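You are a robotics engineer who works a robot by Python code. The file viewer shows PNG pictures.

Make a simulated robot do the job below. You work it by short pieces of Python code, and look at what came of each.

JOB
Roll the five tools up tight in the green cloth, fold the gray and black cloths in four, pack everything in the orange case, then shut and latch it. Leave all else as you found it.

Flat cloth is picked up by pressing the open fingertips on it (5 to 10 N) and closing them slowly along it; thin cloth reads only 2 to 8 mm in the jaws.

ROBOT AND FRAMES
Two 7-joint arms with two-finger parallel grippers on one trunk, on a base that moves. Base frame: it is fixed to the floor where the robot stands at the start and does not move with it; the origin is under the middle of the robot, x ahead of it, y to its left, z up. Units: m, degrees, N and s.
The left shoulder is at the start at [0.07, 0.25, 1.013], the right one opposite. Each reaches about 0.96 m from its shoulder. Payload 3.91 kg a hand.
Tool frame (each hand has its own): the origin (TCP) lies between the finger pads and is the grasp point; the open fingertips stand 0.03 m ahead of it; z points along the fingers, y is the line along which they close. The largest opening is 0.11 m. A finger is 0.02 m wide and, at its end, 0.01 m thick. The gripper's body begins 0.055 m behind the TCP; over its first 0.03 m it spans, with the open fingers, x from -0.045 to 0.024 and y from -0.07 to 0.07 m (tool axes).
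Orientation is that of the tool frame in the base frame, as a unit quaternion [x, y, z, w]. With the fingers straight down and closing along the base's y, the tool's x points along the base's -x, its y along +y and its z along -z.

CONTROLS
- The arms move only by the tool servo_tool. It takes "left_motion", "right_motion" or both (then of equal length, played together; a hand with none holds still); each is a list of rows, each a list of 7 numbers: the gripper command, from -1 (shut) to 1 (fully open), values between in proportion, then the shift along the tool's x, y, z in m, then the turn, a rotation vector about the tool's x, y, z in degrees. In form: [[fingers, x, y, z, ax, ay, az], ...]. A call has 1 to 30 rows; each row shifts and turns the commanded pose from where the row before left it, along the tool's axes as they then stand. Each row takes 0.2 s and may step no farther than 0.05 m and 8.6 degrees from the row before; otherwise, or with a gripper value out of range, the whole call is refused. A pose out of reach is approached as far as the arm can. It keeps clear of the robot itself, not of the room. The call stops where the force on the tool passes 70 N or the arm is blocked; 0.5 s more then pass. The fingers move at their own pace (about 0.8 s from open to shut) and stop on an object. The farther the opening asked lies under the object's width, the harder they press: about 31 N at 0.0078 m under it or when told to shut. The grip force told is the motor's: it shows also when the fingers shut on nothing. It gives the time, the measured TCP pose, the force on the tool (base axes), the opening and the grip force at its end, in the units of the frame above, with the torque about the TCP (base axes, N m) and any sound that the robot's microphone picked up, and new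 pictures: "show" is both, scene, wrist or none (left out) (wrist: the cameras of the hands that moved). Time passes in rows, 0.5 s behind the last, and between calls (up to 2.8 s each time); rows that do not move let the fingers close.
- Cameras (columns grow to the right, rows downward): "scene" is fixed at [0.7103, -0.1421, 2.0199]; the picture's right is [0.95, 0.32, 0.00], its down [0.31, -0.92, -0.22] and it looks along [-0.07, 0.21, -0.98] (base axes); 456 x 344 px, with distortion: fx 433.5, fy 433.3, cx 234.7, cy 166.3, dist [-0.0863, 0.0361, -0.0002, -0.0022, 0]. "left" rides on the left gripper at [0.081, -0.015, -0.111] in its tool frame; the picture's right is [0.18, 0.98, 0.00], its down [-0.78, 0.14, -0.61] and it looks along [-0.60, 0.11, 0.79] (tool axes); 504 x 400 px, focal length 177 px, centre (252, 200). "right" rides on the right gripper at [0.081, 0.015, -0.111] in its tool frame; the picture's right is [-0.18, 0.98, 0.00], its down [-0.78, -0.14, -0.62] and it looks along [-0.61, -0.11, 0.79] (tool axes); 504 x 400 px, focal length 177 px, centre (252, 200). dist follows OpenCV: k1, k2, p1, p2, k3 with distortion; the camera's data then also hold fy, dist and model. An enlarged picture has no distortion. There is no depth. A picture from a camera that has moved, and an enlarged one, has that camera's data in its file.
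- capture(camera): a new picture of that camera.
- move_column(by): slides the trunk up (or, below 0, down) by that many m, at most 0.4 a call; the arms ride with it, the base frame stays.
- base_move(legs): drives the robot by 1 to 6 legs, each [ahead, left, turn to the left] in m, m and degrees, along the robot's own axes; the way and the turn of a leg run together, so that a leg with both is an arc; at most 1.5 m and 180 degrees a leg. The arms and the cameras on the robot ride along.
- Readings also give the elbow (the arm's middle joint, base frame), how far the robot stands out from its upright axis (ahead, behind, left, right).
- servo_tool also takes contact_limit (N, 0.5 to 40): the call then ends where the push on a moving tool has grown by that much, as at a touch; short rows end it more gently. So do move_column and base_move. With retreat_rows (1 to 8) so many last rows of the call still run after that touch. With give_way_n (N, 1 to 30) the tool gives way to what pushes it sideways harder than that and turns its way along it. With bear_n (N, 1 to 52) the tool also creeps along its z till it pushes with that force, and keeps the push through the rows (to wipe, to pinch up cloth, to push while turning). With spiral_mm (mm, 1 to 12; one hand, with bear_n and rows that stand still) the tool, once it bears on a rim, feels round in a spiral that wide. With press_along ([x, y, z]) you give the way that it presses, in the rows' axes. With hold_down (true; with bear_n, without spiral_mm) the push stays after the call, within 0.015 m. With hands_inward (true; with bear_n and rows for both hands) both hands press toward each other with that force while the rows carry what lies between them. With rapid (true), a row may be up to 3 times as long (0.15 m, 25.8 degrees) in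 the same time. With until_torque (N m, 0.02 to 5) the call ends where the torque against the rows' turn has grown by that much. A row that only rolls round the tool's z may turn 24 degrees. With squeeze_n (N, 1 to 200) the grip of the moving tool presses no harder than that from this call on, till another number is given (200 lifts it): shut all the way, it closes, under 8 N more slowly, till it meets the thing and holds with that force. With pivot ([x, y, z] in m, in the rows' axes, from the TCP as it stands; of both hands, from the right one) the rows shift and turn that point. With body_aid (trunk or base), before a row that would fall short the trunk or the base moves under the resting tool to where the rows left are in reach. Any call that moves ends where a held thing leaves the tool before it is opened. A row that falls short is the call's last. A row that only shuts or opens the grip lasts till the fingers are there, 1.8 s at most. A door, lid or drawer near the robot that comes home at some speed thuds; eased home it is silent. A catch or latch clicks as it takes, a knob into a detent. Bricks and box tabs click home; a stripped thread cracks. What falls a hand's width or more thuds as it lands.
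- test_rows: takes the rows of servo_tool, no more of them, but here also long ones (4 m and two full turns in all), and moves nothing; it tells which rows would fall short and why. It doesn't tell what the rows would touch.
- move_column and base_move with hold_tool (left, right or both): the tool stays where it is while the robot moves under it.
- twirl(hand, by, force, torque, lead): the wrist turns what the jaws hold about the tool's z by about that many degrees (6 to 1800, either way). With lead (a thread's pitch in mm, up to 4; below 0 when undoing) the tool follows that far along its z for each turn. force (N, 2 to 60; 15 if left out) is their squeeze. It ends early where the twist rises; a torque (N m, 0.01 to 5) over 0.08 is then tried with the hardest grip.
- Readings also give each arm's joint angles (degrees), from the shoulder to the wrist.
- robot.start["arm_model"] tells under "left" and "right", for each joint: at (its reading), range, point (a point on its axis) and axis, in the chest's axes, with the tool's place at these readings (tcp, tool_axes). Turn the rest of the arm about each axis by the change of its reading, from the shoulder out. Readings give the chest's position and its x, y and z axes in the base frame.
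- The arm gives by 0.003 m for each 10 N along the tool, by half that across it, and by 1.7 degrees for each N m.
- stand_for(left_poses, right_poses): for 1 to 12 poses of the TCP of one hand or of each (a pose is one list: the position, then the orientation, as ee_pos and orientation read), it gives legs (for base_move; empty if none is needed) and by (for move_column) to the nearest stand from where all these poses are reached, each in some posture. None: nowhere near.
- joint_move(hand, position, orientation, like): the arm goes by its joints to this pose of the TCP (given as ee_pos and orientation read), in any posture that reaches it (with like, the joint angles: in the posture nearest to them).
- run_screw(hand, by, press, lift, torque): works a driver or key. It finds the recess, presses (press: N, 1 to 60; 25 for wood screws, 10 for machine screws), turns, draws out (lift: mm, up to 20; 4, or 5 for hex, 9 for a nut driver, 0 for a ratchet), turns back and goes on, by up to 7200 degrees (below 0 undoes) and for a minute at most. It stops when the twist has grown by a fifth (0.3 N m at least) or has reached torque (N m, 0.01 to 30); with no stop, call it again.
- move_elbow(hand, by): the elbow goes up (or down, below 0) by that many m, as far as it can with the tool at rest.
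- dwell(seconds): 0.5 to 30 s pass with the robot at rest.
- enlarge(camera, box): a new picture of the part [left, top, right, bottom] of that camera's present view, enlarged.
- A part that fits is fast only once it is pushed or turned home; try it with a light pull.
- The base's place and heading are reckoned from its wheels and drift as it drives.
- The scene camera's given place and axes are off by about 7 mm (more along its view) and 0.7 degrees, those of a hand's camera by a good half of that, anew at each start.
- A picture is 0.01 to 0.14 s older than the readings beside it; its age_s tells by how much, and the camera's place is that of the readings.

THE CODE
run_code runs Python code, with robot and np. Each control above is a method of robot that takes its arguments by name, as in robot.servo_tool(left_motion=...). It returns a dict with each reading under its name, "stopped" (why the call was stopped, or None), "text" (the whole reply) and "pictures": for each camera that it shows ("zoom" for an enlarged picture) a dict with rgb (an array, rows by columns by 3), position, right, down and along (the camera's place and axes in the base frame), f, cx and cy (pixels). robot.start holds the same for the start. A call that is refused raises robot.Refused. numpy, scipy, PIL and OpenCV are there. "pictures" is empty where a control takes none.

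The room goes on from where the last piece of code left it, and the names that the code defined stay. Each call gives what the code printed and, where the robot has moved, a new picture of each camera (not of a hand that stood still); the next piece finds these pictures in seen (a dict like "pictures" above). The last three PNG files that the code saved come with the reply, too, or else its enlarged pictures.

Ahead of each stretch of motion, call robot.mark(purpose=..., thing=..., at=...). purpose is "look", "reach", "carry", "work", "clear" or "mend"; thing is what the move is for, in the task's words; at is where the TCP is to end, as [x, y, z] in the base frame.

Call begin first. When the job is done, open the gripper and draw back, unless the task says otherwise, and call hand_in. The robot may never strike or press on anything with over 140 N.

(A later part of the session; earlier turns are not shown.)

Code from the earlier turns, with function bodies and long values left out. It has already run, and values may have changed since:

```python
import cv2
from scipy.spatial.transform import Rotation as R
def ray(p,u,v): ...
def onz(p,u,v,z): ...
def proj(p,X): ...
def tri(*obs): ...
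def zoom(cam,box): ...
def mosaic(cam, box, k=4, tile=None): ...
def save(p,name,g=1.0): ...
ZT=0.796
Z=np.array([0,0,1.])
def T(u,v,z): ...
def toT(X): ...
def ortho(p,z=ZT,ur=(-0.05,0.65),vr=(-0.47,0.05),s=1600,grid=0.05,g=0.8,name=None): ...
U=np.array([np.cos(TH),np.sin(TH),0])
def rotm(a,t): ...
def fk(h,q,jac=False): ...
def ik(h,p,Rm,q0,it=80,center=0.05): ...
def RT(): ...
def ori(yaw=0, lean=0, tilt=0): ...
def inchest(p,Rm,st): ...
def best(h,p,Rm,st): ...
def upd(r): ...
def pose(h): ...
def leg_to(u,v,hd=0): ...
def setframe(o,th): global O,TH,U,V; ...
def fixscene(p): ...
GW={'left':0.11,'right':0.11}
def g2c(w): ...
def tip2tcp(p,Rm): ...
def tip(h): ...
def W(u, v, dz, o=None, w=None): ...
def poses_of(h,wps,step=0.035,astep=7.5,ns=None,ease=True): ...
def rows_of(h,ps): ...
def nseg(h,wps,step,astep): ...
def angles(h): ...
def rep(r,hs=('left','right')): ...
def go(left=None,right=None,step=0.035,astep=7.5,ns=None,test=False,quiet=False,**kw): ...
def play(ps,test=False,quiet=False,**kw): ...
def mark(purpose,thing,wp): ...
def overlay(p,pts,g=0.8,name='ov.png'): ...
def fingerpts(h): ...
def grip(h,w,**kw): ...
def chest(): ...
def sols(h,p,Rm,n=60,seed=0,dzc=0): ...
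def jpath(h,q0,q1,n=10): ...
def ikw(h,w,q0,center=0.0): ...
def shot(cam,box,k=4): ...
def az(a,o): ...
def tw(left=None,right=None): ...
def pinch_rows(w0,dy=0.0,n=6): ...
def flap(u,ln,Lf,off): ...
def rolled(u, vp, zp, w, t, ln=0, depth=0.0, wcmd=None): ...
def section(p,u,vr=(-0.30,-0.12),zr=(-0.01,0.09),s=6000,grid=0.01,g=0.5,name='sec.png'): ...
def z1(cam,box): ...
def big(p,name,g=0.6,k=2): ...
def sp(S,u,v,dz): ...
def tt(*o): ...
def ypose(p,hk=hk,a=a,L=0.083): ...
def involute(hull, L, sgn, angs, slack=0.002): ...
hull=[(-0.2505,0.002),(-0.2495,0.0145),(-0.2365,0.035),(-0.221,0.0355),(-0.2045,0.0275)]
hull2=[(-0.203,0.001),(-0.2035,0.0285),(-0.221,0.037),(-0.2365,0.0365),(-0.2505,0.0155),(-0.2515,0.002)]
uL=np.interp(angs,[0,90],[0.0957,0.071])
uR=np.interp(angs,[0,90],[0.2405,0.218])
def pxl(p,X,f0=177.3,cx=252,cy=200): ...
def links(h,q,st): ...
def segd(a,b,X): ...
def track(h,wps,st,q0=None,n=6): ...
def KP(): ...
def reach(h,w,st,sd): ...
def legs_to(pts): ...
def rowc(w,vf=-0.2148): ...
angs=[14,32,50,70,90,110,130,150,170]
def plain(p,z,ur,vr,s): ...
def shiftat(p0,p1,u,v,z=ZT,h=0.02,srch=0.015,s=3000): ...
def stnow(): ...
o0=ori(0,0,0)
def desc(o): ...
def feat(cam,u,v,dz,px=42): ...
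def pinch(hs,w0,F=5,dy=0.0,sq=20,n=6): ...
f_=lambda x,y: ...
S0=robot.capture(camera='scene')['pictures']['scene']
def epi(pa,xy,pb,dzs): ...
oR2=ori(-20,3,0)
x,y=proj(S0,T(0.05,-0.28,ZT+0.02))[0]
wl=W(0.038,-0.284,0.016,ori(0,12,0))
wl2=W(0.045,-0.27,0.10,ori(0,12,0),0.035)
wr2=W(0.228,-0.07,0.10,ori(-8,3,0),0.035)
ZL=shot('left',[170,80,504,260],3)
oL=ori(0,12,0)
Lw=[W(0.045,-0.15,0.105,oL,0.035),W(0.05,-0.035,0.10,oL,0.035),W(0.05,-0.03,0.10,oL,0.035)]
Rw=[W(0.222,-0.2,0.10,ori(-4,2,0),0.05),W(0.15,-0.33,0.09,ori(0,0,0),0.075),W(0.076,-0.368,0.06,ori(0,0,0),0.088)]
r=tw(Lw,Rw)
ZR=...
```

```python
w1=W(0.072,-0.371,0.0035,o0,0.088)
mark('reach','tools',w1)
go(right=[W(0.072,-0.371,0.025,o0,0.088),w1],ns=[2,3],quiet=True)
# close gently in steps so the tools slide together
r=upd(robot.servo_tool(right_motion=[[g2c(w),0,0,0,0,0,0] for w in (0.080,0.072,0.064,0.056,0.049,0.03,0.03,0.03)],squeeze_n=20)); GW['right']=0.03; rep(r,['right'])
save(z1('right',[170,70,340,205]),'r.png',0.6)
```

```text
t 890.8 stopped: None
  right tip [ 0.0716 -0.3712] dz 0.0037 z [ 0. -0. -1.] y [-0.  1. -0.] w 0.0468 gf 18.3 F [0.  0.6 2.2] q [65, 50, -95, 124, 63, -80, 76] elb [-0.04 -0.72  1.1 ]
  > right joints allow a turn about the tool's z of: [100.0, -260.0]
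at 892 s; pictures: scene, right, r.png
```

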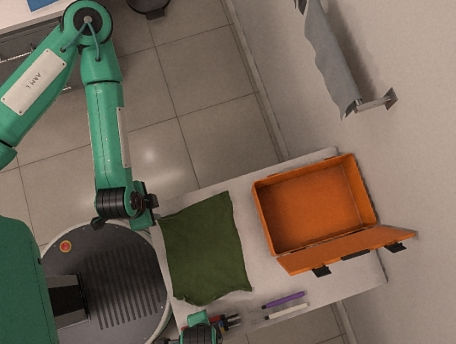

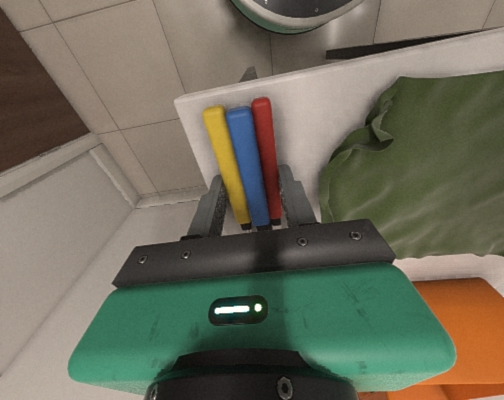

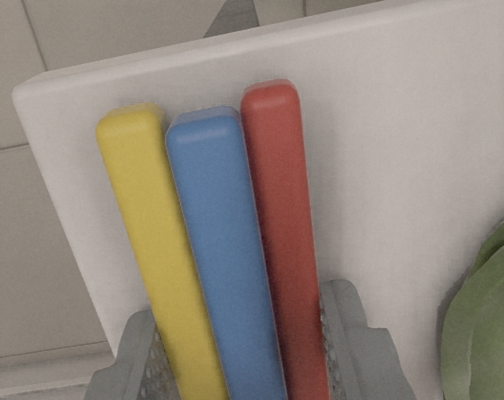

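```python
oP=ori(-2,0,0)
w2=W(0.110,-0.208,0.0045,oP)
mark('carry','tools',w2)
go(right=[W(0.074,-0.365,0.035,o0),W(0.085,-0.32,0.05,o0),W(0.106,-0.225,0.045,oP),W(0.110,-0.208,0.014,oP)],ns=[2,2,3,3])
go(right=[w2],ns=[3],contact_limit=2.5)
save(z1('right',[150,50,360,215]),'r.png',0.6)
save(z1('left',[0,30,250,230]),'l.png',0.6)
```

```text
t 895.7 stopped: None
  right tip [ 0.1106 -0.2081] dz 0.0139 z [-0.  0. -1.] y [0.04 1.   0.  ] w 0.0468 gf 18.2 F [-0.1  0.7 -1.5] q [67, 25, -93, 110, 66, -86, 88] elb [ 0.06 -0.57  1.07]
  > right joints allow a turn about the tool's z of: [100.0, -270.0]
t 897.3 stopped: None
  right tip [ 0.1106 -0.207 ] dz 0.0049 z [ 0.01 -0.   -1.  ] y [0.04 1.   0.  ] w 0.0468 gf 18.3 F [-0.2  0.3 -1.7] q [66, 25, -94, 110, 65, -85, 88] elb [ 0.06 -0.57  1.06]
  > right joints allow a turn about the tool's z of: [110.0, -270.0]
at 899 s; pictures: scene, right, r.png, l.png
```

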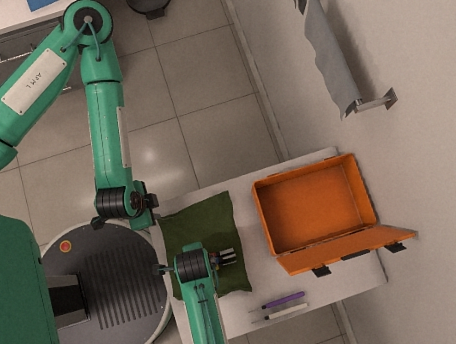

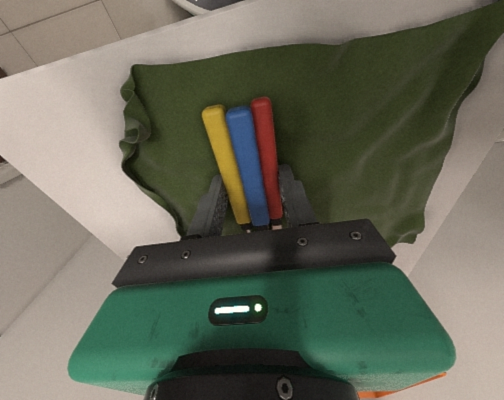

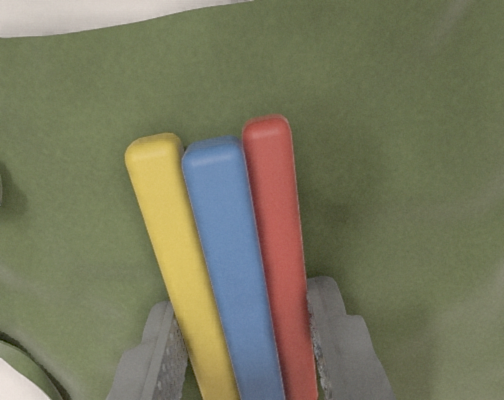

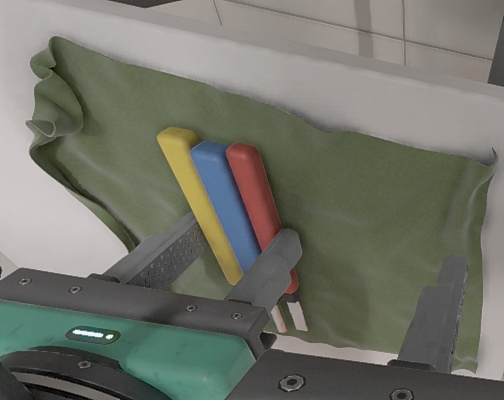

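```python
go(right=[W(0.1105,-0.2075,0.001,oP)],ns=[3],contact_limit=2.0)
z=tip('right')[2]-ZT
oK=ori(0,13,0)
Rw=[W(0.1105,-0.2075,z+0.001,oP,0.056),W(0.1105,-0.2075,0.035,oP,0.058),W(0.15,-0.29,0.065,ori(0,5,0),0.06),W(0.25,-0.375,0.06,ori(0,12,0),0.06),W(0.275,-0.382,0.045,oK,0.06)]
r=tw(None,Rw)
if 'every row' in r['text']:
    mark('reach','tools',Rw[-1])
    go(right=Rw,ns=[3,2,3,4,3])
    ZR=shot('right',[130,40,380,230],3); save(ZR,'r.png',0.6)
    ortho(ZR,z=ZT+0.012,ur=(0.16,0.40),vr=(-0.43,-0.28),s=4000,grid=0.01,g=0.6,name='o.png')
    SS=shot('scene',[150,160,330,344],4); ortho(SS,z=ZT+0.014,ur=(-0.03,0.37),vr=(-0.43,0.02),s=2200,g=0.7,name='o2.png')
```

```text
t 902.4 stopped: stopped in row 3 (right hand): the force on the tool changed by as much as was asked; the commanded pose now lies on the row's line, as far along as the tool got
  right tip [ 0.11  -0.208] dz 0.0039 z [ 0. -0. -1.] y [ 0.04  1.   -0.  ] w 0.0468 gf 18.2 F [ 0.   0.7 -0.3] q [66, 25, -94, 110, 65, -85, 88] elb [ 0.06 -0.57  1.06]
  > right joints allow a turn about the tool's z of: [110.0, -270.0]
  > stopped in row 3 (right hand): the force on the tool changed by as much as was asked; the commanded pose now lies on the row's line, as far along as the tool got
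every row is in reach
t 906.7 stopped: None
  right tip [ 0.277  -0.3808] dz 0.0445 z [ 0.22  0.   -0.98] y [-0.01  1.   -0.  ] w 0.0588 gf 0.1 F [-0.2  0.3  0. ] q [72, 42, -89, 100, 64, -74, 59] elb [ 0.01 -0.68  1.12]
  > right joints allow a turn about the tool's z of: [120.0, -240.0]
at 907 s; pictures: scene, right, r.png, o.png, o2.png
```

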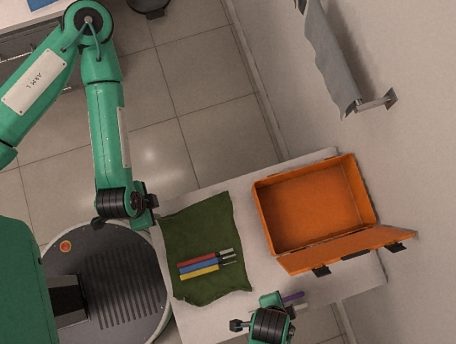

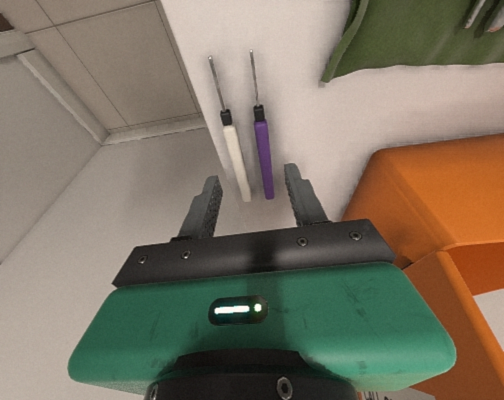

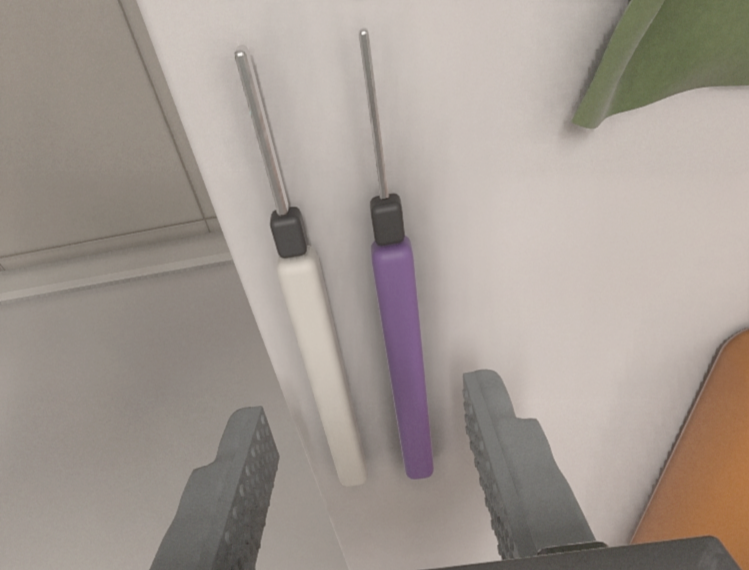

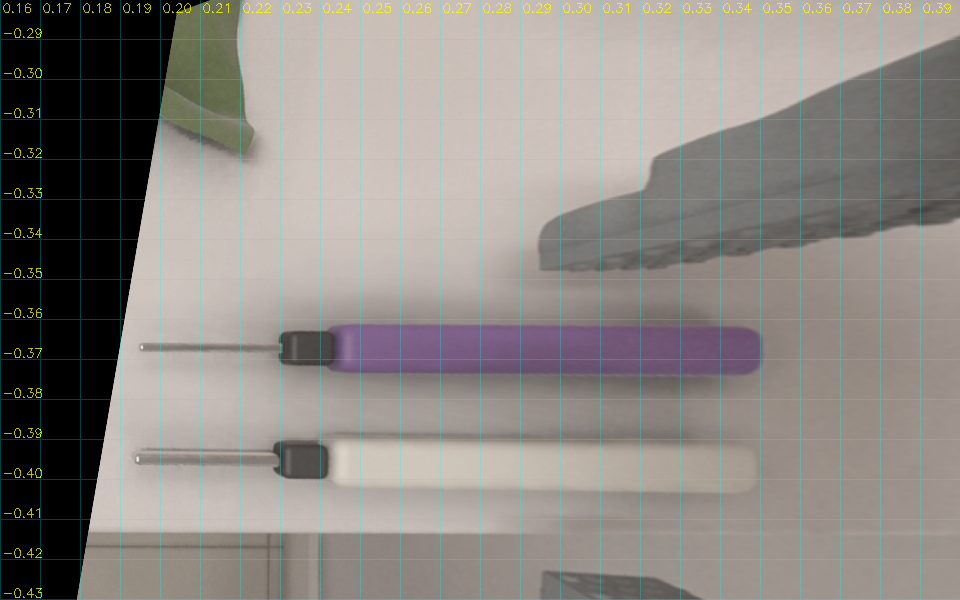

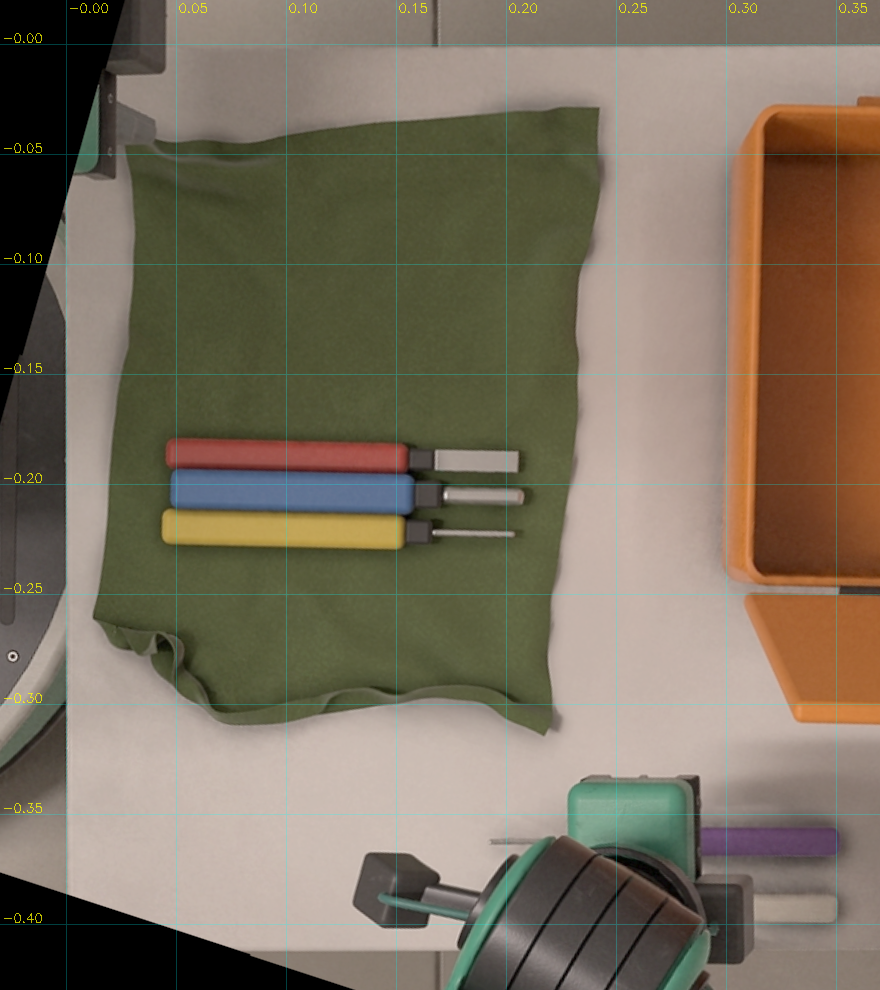

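```python
orot=lambda a: R.from_euler('z',a,degrees=True).as_matrix()@oK
w1=W(0.285,-0.382,0.0047,oK,0.056)
Rc=[W(0.28,-0.38,0.035,oK),W(0.235,-0.365,0.065,orot(10)),W(0.185,-0.33,0.075,orot(55)),W(0.15,-0.28,0.075,orot(110)),W(0.12,-0.235,0.065,orot(160)),W(0.110,-0.215,0.042,orot(178.5))]
r=tw(None,[w1]+Rc+[W(0.110,-0.215,0.0235,orot(178.5))])
if 'every row' in r['text']:
    mark('reach','tools',w1)
    go(right=[W(0.283,-0.382,0.022,oK,0.057),w1],ns=[2,3],quiet=True)
    r=upd(robot.servo_tool(right_motion=[[g2c(w),0,0,0,0,0,0] for w in (0.048,0.041,0.034,0.027,0.01,0.01,0.01)],squeeze_n=20)); GW['right']=0.01; rep(r,['right'])
    save(z1('right',[170,50,340,205]),'r.png',0.6)
```

```text
every row is in reach
t 915.3 stopped: None
  right tip [ 0.2847 -0.3817] dz 0.0048 z [ 0.23 -0.   -0.97] y [ 0.  1. -0.] w 0.0249 gf 17.7 F [ 0.2  0.6 -0.2] q [69, 41, -90, 96, 61, -71, 59] elb [ 0.01 -0.67  1.1 ]
  > right joints allow a turn about the tool's z of: [120.0, -240.0]
at 917 s; pictures: scene, right, r.png
```

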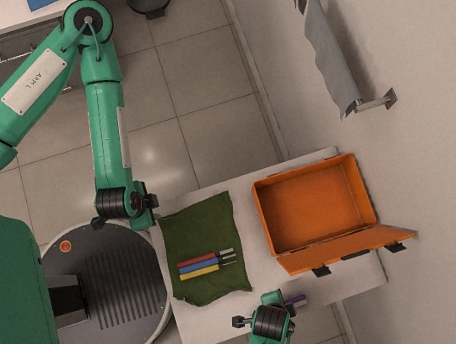

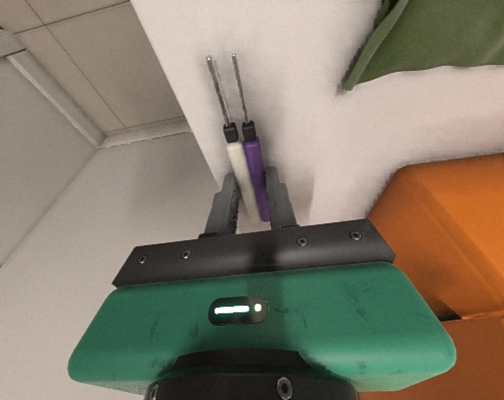

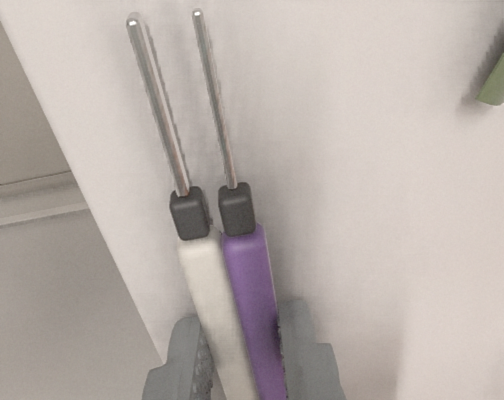

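```python
mark('carry','tools',W(0.110,-0.215,0.0235,orot(178.5)))
go(right=Rc,ns=[2,2,6,7,6,4])
ZR=shot('right',[130,20,380,230],3); save(ZR,'r.png',0.6)
ortho(ZR,z=ZT+0.017,ur=(0.04,0.26),vr=(-0.28,-0.14),s=4500,grid=0.01,g=0.6,name='o.png')
save(z1('left',[0,30,250,230]),'l.png',0.6)
```

```text
t 923.7 stopped: None
  right tip [ 0.11   -0.2153] dz 0.0420 z [-0.23  0.   -0.97] y [-0.02 -1.    0.  ] w 0.0249 gf 17.4 F [-0.8  0.7 -0.1] q [78, 24, -100, 105, 88, -81, -100] elb [ 0.08 -0.57  1.13]
  > right joints allow a turn about the tool's z of: [270.0, -70.0]
at 929 s; pictures: scene, right, r.png, o.png, l.png
```

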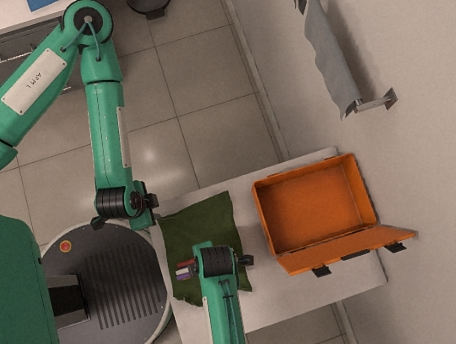

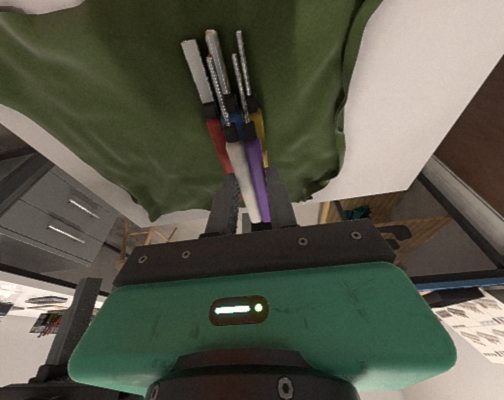

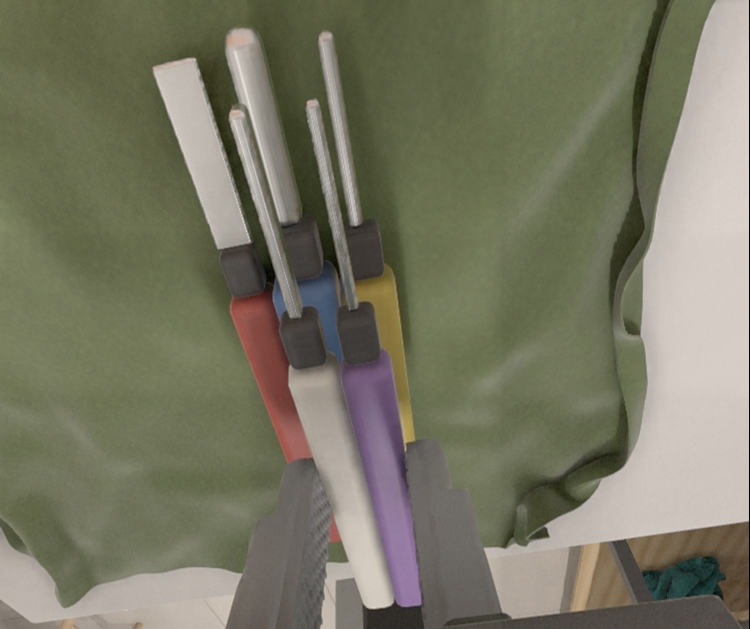

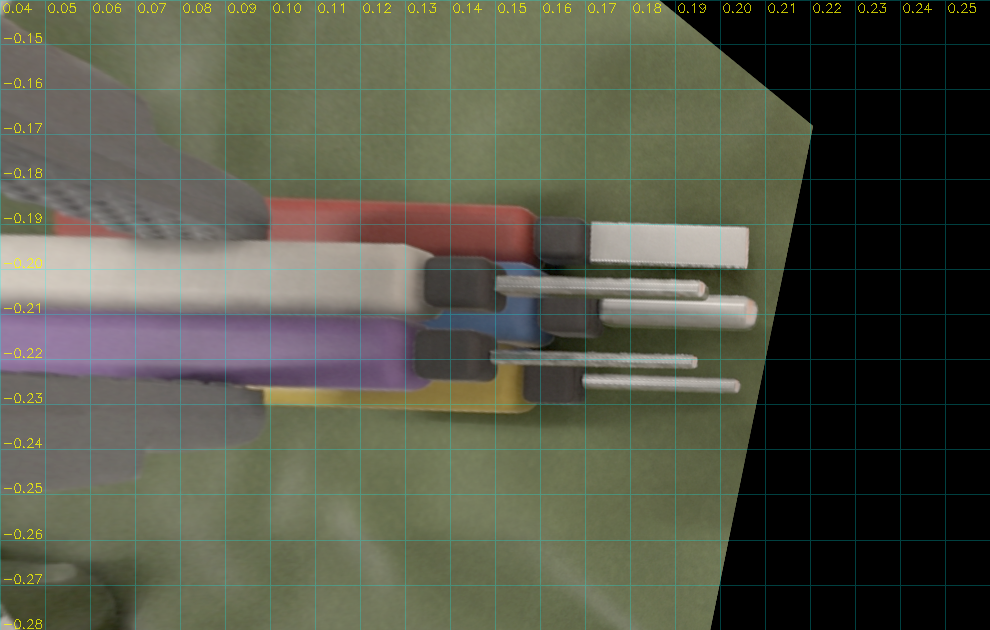

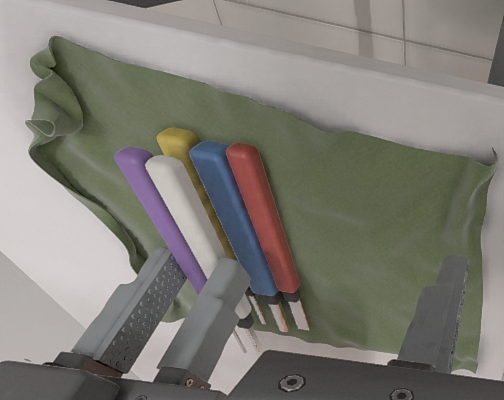

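```python
oQ=orot(178.5)
go(right=[W(0.110,-0.2158,0.028,oQ)],ns=[2],quiet=True)
go(right=[W(0.110,-0.2158,0.019,oQ)],ns=[4],contact_limit=1.5)
save(z1('left',[40,70,200,200]),'l.png',0.6)
```

```text
t 933.6 stopped: stopped in row 3 (right hand): the force on the tool changed by as much as was asked; the commanded pose now lies on the row's line, as far along as the tool got
  right tip [ 0.1095 -0.2161] dz 0.0252 z [-0.22  0.01 -0.98] y [-0.03 -1.    0.  ] w 0.0249 gf 17.7 F [-0.   0.6  0.3] q [76, 24, -100, 104, 86, -80, -99] elb [ 0.08 -0.57  1.12]
  > right joints allow a turn about the tool's z of: [270.0, -70.0]
  > stopped in row 3 (right hand): the force on the tool changed by as much as was asked; the commanded pose now lies on the row's line, as far along as the tool got
at 935 s; pictures: scene, right, l.png
```

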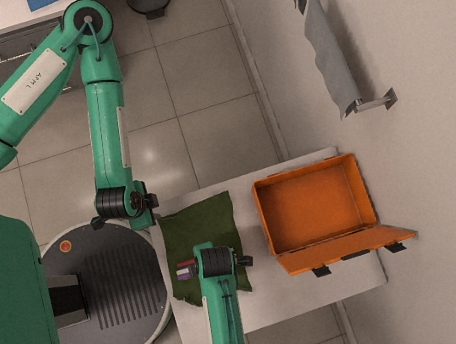

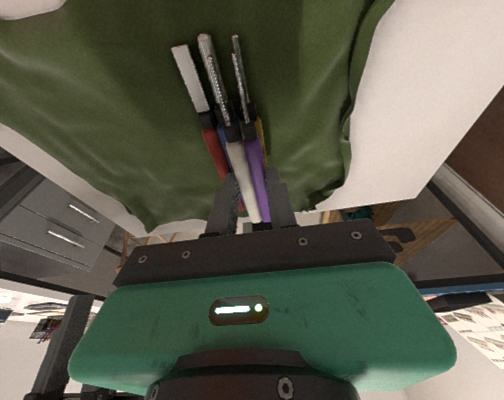

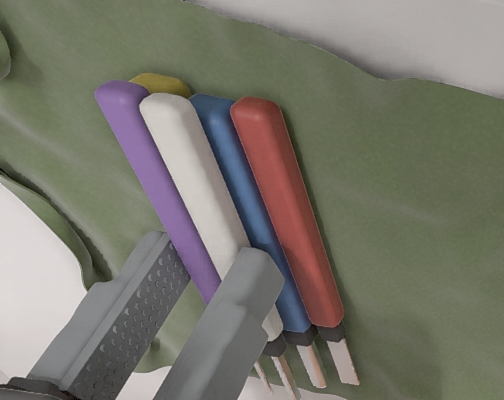

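```python
oL=ori(0,12,0)
Rw=[W(0.1097,-0.216,0.0255,oQ,0.034),W(0.112,-0.216,0.06,oQ,0.034),W(0.14,-0.265,0.08,ori(120,-5,0),0.034),W(0.175,-0.295,0.08,ori(60,0,0),0.034),W(0.2,-0.30,0.07,ori(5,0,0),0.034),W(0.203,-0.30,0.05,o0,0.034)]
Lw=[W(0.05,-0.03,0.10,oL),W(0.05,-0.03,0.10,oL),W(0.048,-0.05,0.10,oL),W(0.042,-0.12,0.10,oL),W(0.04,-0.235,0.085,oL),W(0.045,-0.275,0.062,oL)]
r=tw(Lw,Rw)
if 'every row' in r['text']:
    mark('reach','green cloth',Rw[-1])
    go(left=Lw,right=Rw,ns=[3,2,7,8,7,3])
    ZR=shot('right',[130,40,400,230],3); save(ZR,'r.png',0.6)
    ZL=shot('left',[170,70,400,230],4); save(ZL,'l.png',0.6)
    ortho(ZL,z=ZT+0.008+0.015,ur=(0.0,0.16),vr=(-0.33,-0.17),s=5000,grid=0.01,g=0.6,name='o.png')
```

```text
every row is in reach
t 943.9 stopped: None
  left tip [ 0.0445 -0.2765] dz 0.0625 z [ 0.2  -0.   -0.98] y [ 0.  1. -0.] w 0.0345 gf 0.0 F [-1.4 -0.2 -0.2] q [83, 1, -106, 112, -114, 83, -64] elb [0.13 0.06 1.16]
  right tip [ 0.2035 -0.2999] dz 0.0492 z [ 0.  0. -1.] y [-0.  1.  0.] w 0.0342 gf 0.1 F [-0.3  0.8 -0.1] q [75, 34, -92, 103, 75, -82, 68] elb [ 0.05 -0.63  1.12]
  > left joints allow a turn about the tool's z of: [110.0, -260.0]
  > right joints allow a turn about the tool's z of: [110.0, -240.0]
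at 944 s; pictures: scene, right, left, r.png, l.png, o.png
```

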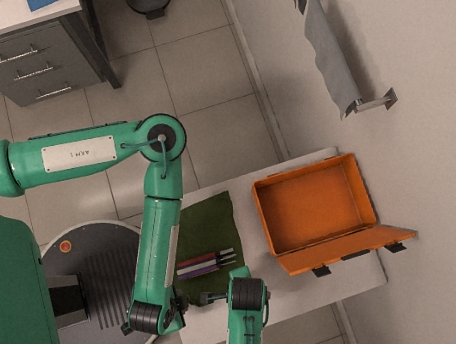

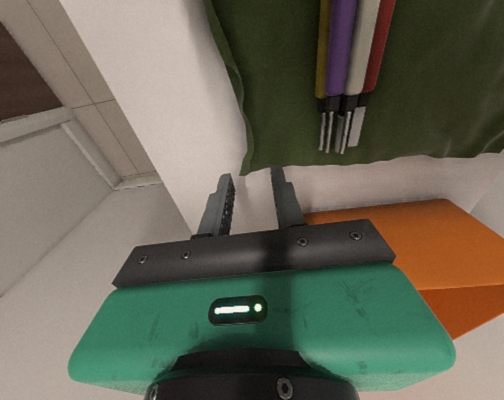

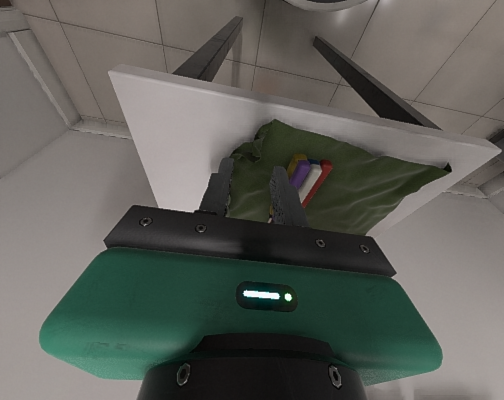

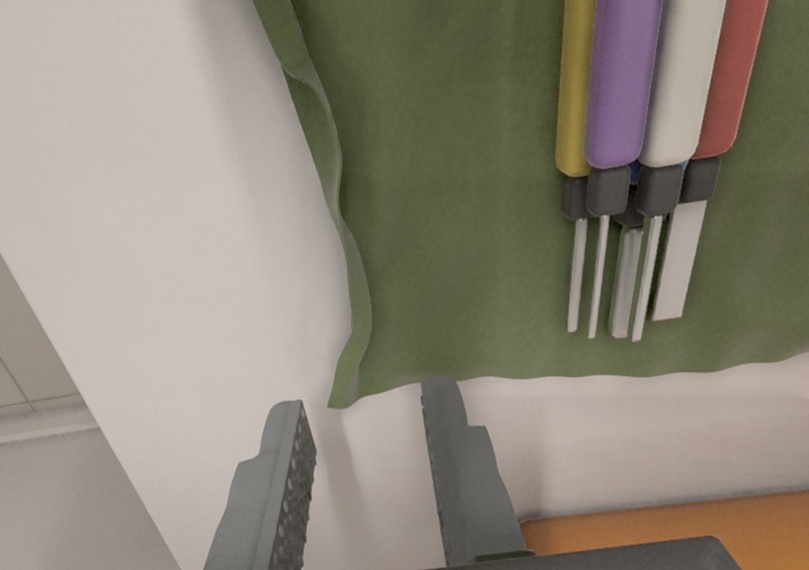

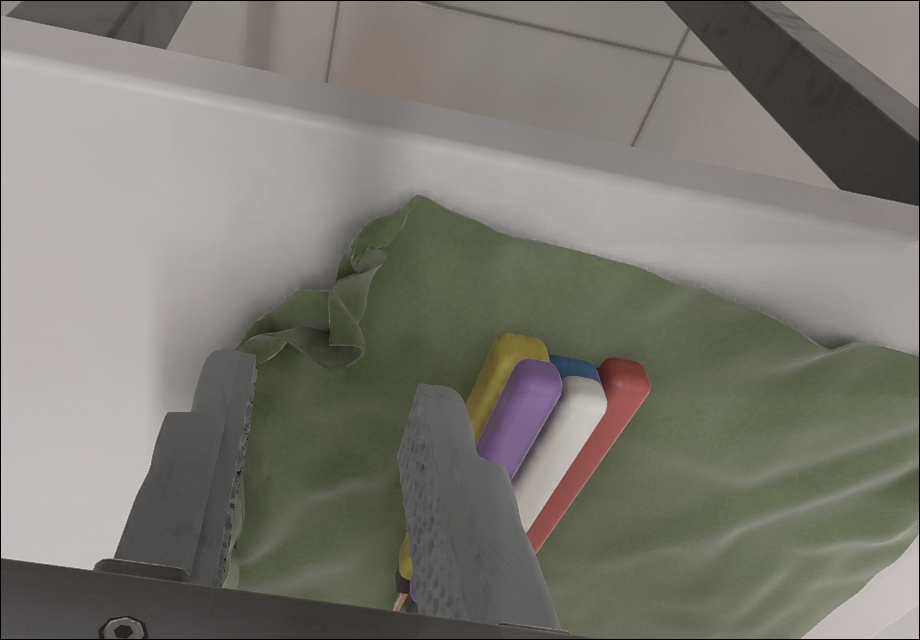

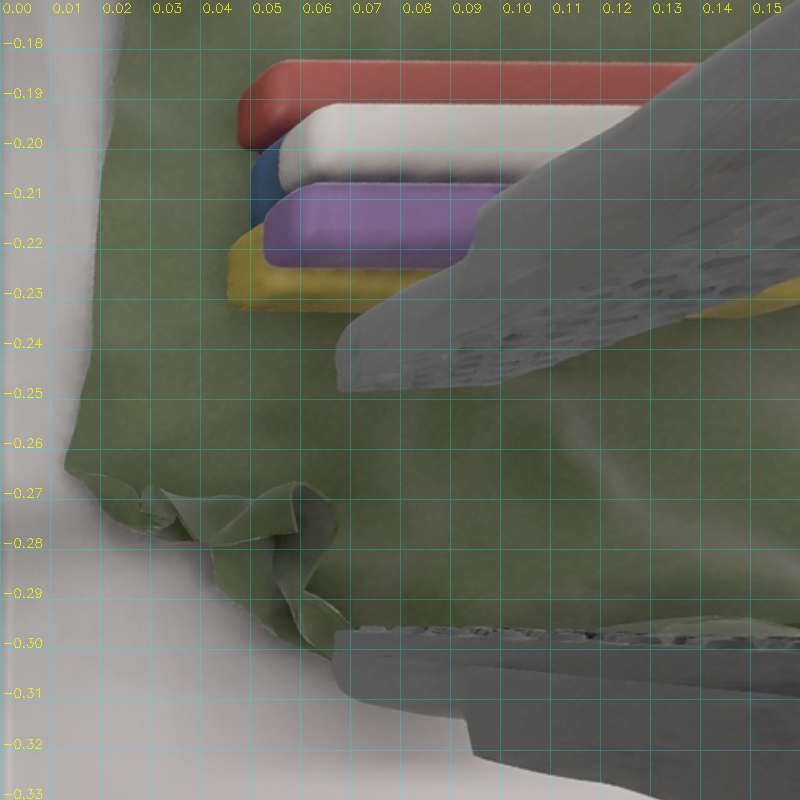

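```python
Zc=z1('left',[222,112,290,168]); save(Zc,'l.png',0.55)
x,y=proj(SS,T(0.04,-0.28,ZT+0.015))[0]; x=int(x);y=int(y)
crop=SS['rgb'][y-70:y+70,x-70:x+70]; save(cv2.resize(crop,None,fx=5,fy=5,interpolation=cv2.INTER_CUBIC),'s.png',0.5); print(x-70,y-70)
ortho(ZR,z=ZT+0.012,ur=(0.10,0.26),vr=(-0.33,-0.17),s=5000,grid=0.01,g=0.6,name='o.png');
```

```text
73 496
at 944 s; pictures: l.png, s.png, o.png
```

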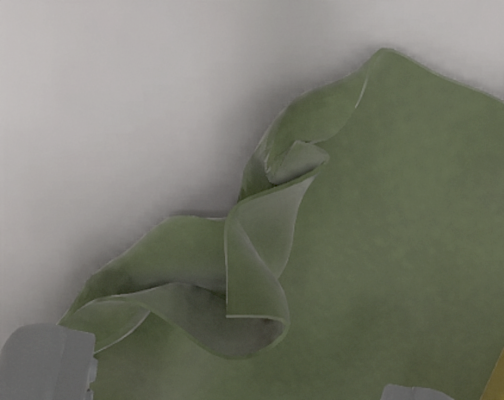

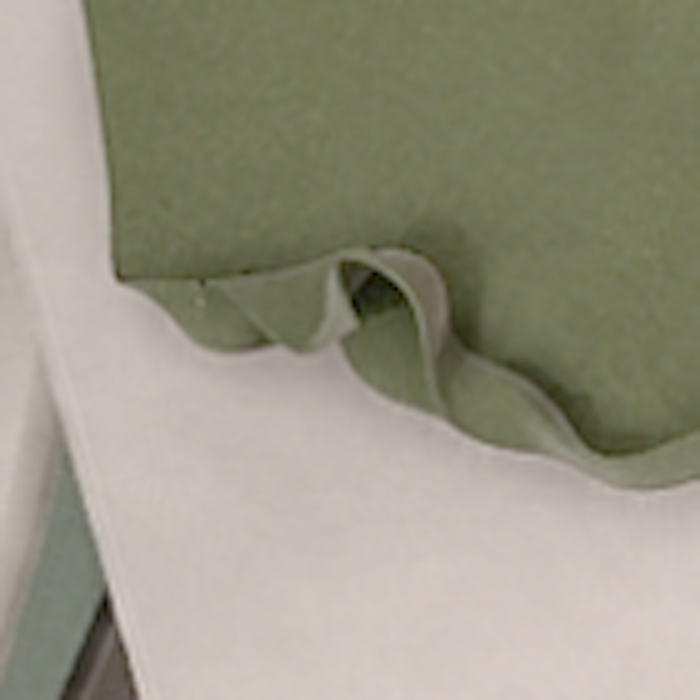

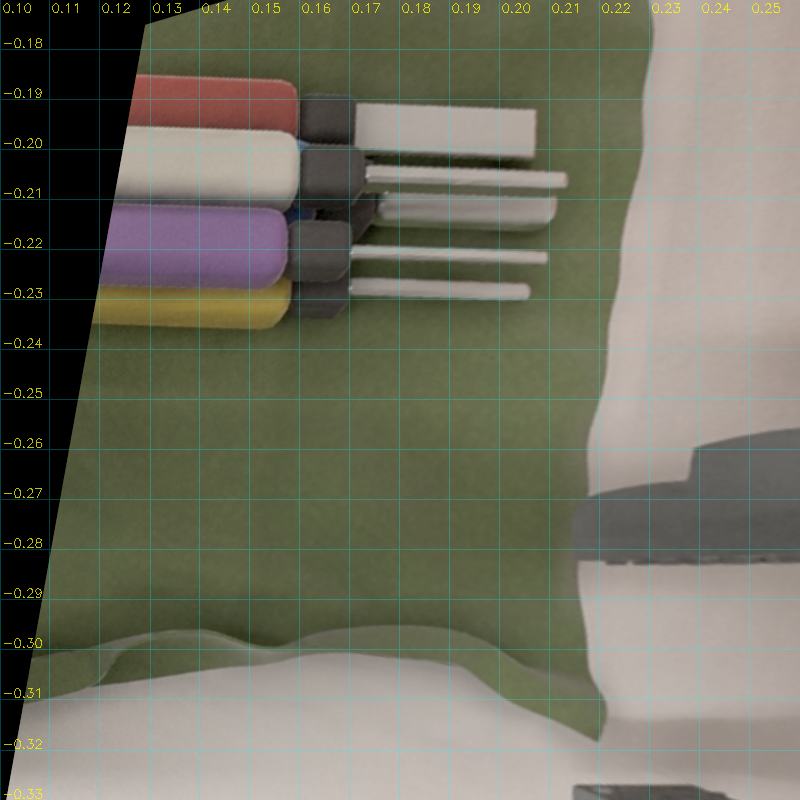

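```python
def epiL(pa,xy,pb,dzs,off):
    o,d=ray(pa,*xy)
    for dz in dzs:
        X=o+d*((ZT+dz-o[2])/d[2]); q=proj(pb,X+off)[0]
        print('  ',toT(X)[:2].round(4),dz,((q-[73,496])*5).round())
off=-0.008*Z-0.007*U
for xy in [(227,316),(283,322),(225,215),(383,48)]:
    print(xy); epiL(Zc,xy,SS,[0.012,0.018,0.024,0.03,0.036,0.042],off)
```

```text
(227, 316)
   [ 0.0677 -0.2749] 0.012 [499. 259.]
   [ 0.0631 -0.2755] 0.018 [463. 277.]
   [ 0.0585 -0.276 ] 0.024 [427. 296.]
   [ 0.054  -0.2766] 0.03 [391. 315.]
   [ 0.0494 -0.2772] 0.036 [354. 334.]
   [ 0.0448 -0.2778] 0.042 [317. 354.]
(283, 322)
   [ 0.0671 -0.2654] 0.012 [474. 191.]
   [ 0.0625 -0.2664] 0.018 [439. 212.]
   [ 0.0579 -0.2673] 0.024 [404. 233.]
   [ 0.0533 -0.2682] 0.03 [368. 254.]
   [ 0.0488 -0.2691] 0.036 [332. 275.]
   [ 0.0442 -0.2701] 0.042 [296. 297.]
(225, 215)
   [ 0.0487 -0.2785] 0.012 [372. 331.]
   [ 0.0448 -0.279 ] 0.018 [340. 348.]
   [ 0.0408 -0.2795] 0.024 [308. 365.]
   [ 0.0369 -0.2799] 0.03 [275. 381.]
   [ 0.033  -0.2804] 0.036 [242. 398.]
   [ 0.0291 -0.2809] 0.042 [209. 416.]
(383, 48)
   [ 0.0181 -0.2617] 0.012 [119. 281.]
   [ 0.0153 -0.2627] 0.018 [ 95. 299.]
   [ 0.0124 -0.2638] 0.024 [ 70. 317.]
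   [ 0.0096 -0.2648] 0.03 [ 45. 335.]
   [ 0.0067 -0.2659] 0.036 [ 20. 354.]
   [ 0.0039 -0.2669] 0.042 [ -6. 373.]
at 944 s; pictures: none, as the robot has not moved
```

```python
wl=W(0.049,-0.2755,0.0215,oL,0.028); wr=W(0.204,-0.304,0.0045,o0,0.030)
mark('reach','green cloth',wr)
go(left=[W(0.049,-0.2755,0.045,oL,0.028),wl],right=[W(0.204,-0.304,0.025,o0,0.03),wr],ns=[2,3],quiet=True)
r=upd(robot.servo_tool(left_motion=[[g2c(w),0,0,0,0,0,0] for w in (0.018,0.008,0,0,0)],right_motion=[[g2c(w),0,0,0,0,0,0] for w in (0.019,0.008,0,0,0)],squeeze_n=15)); GW['left']=GW['right']=0.0; rep(r)
save(z1('left',[200,110,330,213]),'l.png',0.55); save(z1('right',[190,100,340,220]),'r.png',0.55)
```

```text
t 948.3 stopped: None
  left tip [ 0.0488 -0.2754] dz 0.0218 z [ 0.21  0.   -0.98] y [0. 1. 0.] w 0.0015 gf 15.6 F [-1.3 -0.3 -0.1] q [80, 0, -110, 109, -118, 80, -64] elb [0.13 0.06 1.14]
  right tip [ 0.2051 -0.3045] dz 0.0043 z [-0.    0.01 -1.  ] y [-0.    1.    0.01] w 0.0018 gf 15.5 F [-0.1  0.8 -0.1] q [72, 34, -94, 100, 72, -78, 67] elb [ 0.04 -0.63  1.1 ]
  > left joints allow a turn about the tool's z of: [120.0, -270.0]
  > right joints allow a turn about the tool's z of: [110.0, -240.0]
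at 948 s; pictures: scene, right, left, l.png, r.png
```

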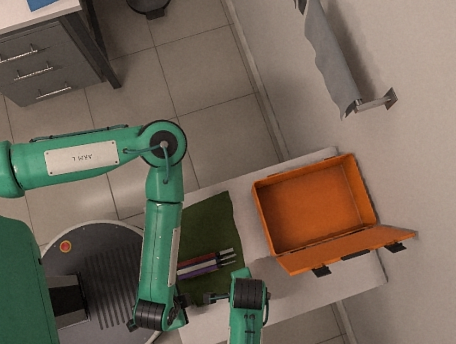

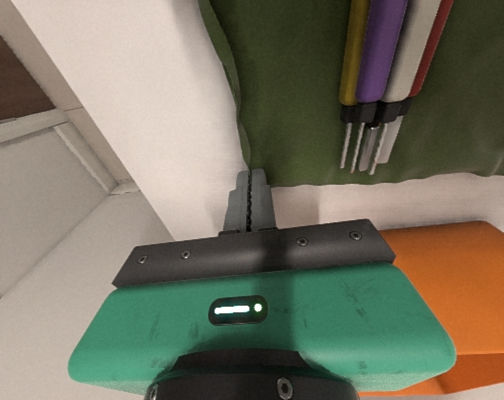

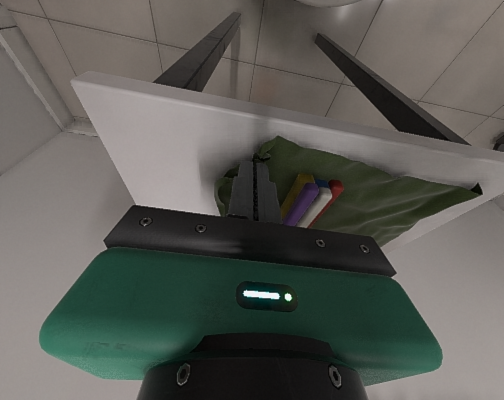

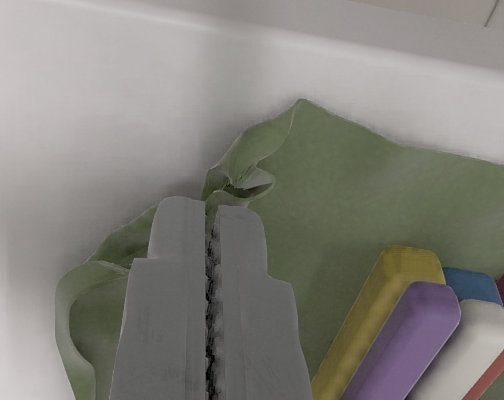

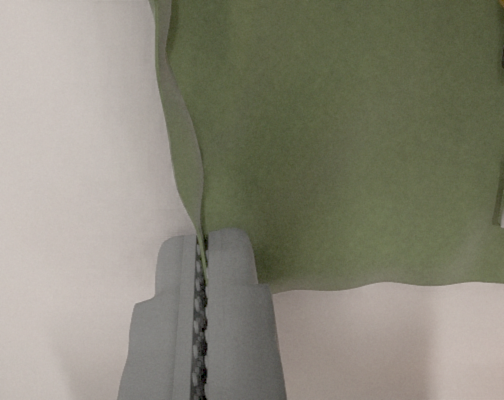

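```python
H1=[(-0.233,0.002),(-0.2335,0.018),(-0.2295,0.0315),(-0.2165,0.034),(-0.203,0.034),(-0.1845,0.0155),(-0.184,0.002)]
def inv(L,a): return involute(H1,L,+1,[a])[0]
def LW(u,vz,w=None,o=None): return W(u,vz[0],vz[1]+0.008,oL if o is None else o,w)
def RW(u,vz,w=None,o=None): return W(u,vz[0]-0.002,vz[1],o0 if o is None else o,w)
A1=[25,45,65,85]
Lw=[LW(u,inv(L,a)) for u,L,a in zip((0.04,0.033,0.031,0.031),(0.066,0.071,0.073,0.073),A1)]
Rw=[RW(u,inv(0.073,a)) for u,a in zip((0.207,0.21,0.212,0.213),A1)]
mark('work','green cloth',Rw[-1])
go(left=Lw,right=Rw,ns=[2,2,2,2])
save(z1('left',[180,80,360,223]),'l.png',0.55); save(z1('right',[160,20,400,220]),'r.png',0.55)
```

```text
t 950.5 stopped: None
  left tip [ 0.0318 -0.2383] dz 0.0808 z [ 0.21  0.   -0.98] y [-0.  1.  0.] w 0.0015 gf 16.0 F [-1.2 -0.4 -0.1] q [85, 5, -106, 120, -114, 85, -60] elb [0.13 0.09 1.17]
  right tip [ 0.2125 -0.2405] dz 0.0735 z [ 0.   -0.01 -1.  ] y [-0.    1.   -0.01] w 0.0018 gf 15.2 F [-0.3  0.3 -0.2] q [77, 26, -91, 99, 77, -85, 72] elb [ 0.08 -0.58  1.13]
  > left joints allow a turn about the tool's z of: [120.0, -250.0]
  > right joints allow a turn about the tool's z of: [100.0, -240.0]
at 951 s; pictures: scene, right, left, l.png, r.png
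```

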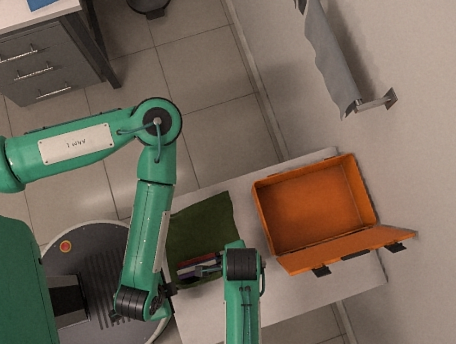

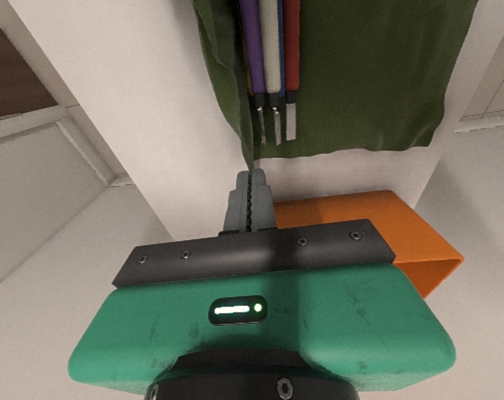

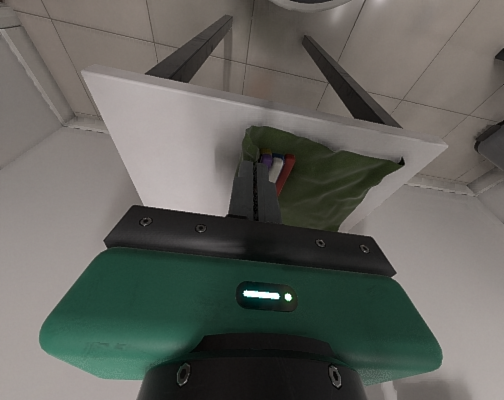

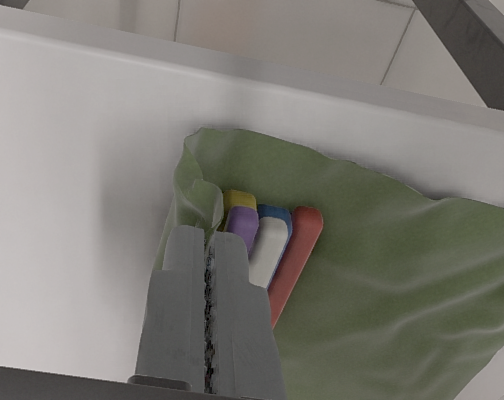

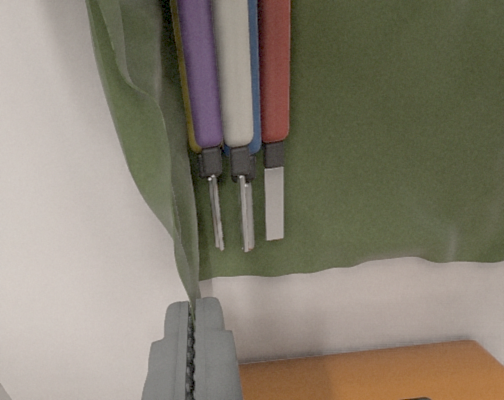

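```python
ZR=shot('right',[160,0,340,190],4)
ortho(ZR,z=ZT+0.008,ur=(0.08,0.26),vr=(-0.30,-0.16),s=5000,grid=0.01,g=0.55,name='o.png')
x,y=proj(S0,T(0.11,-0.23,ZT+0.03))[0]
save(z1('scene',[x-45,y-34,x+45,y+34]),'s.png',0.55)
save(z1('left',[222,112,306,179]),'l.png',0.5)
```

```text
at 951 s; pictures: o.png, s.png, l.png
```

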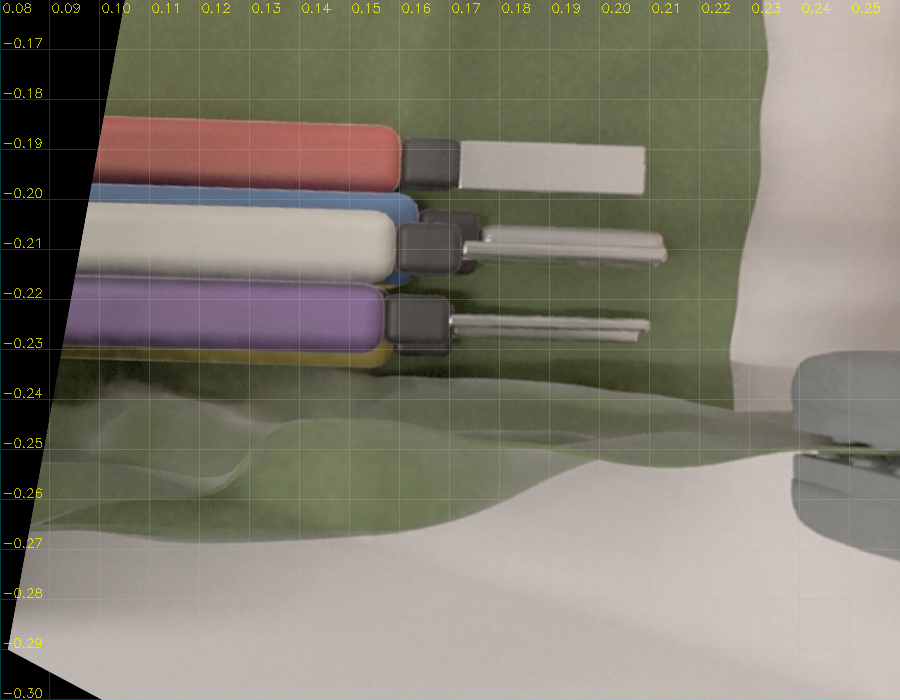

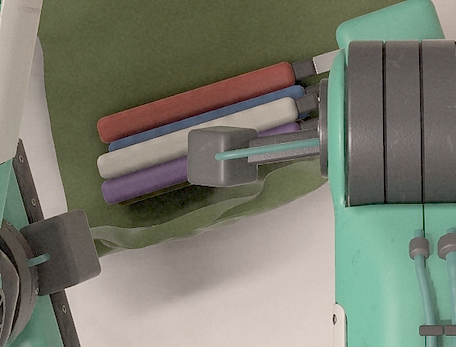

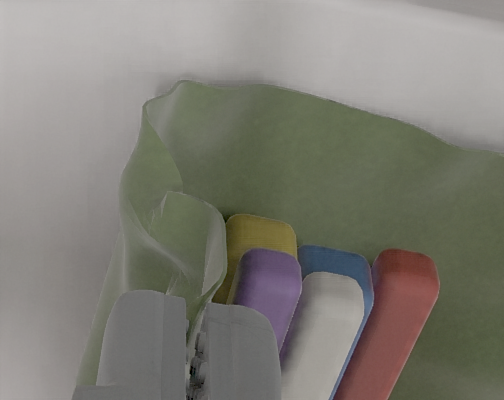

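```python
Lw=[LW(0.029,inv(0.083,95)),LW(0.027,inv(0.089,112))]
Rw=[RW(0.215,inv(0.080,95)),RW(0.217,inv(0.084,112))]
go(left=Lw,right=Rw,ns=[2,2])
ZR=shot('right',[160,0,340,190],4)
ortho(ZR,z=ZT+0.008,ur=(0.08,0.26),vr=(-0.30,-0.16),s=5000,grid=0.01,g=0.55,name='o.png')
save(z1('scene',[x-45,y-34,x+45,y+34]),'s.png',0.55)
save(z1('left',[206,112,290,179]),'l.png',0.5)
```

```text
t 952.2 stopped: None
  left tip [ 0.0271 -0.2086] dz 0.0918 z [ 0.2  -0.   -0.98] y [ 0.  1. -0.] w 0.0015 gf 15.6 F [-1.2 -0.3 -0.2] q [86, 10, -105, 125, -113, 85, -61] elb [0.13 0.12 1.18]
  right tip [ 0.2175 -0.2123] dz 0.0793 z [ 0.    0.01 -1.  ] y [-0.    1.    0.01] w 0.0018 gf 15.3 F [-0.7  0.6 -0.8] q [77, 22, -91, 96, 77, -86, 73] elb [ 0.09 -0.56  1.13]
  > left joints allow a turn about the tool's z of: [120.0, -250.0]
  > right joints allow a turn about the tool's z of: [100.0, -240.0]
at 952 s; pictures: scene, right, left, o.png, s.png, l.png
```

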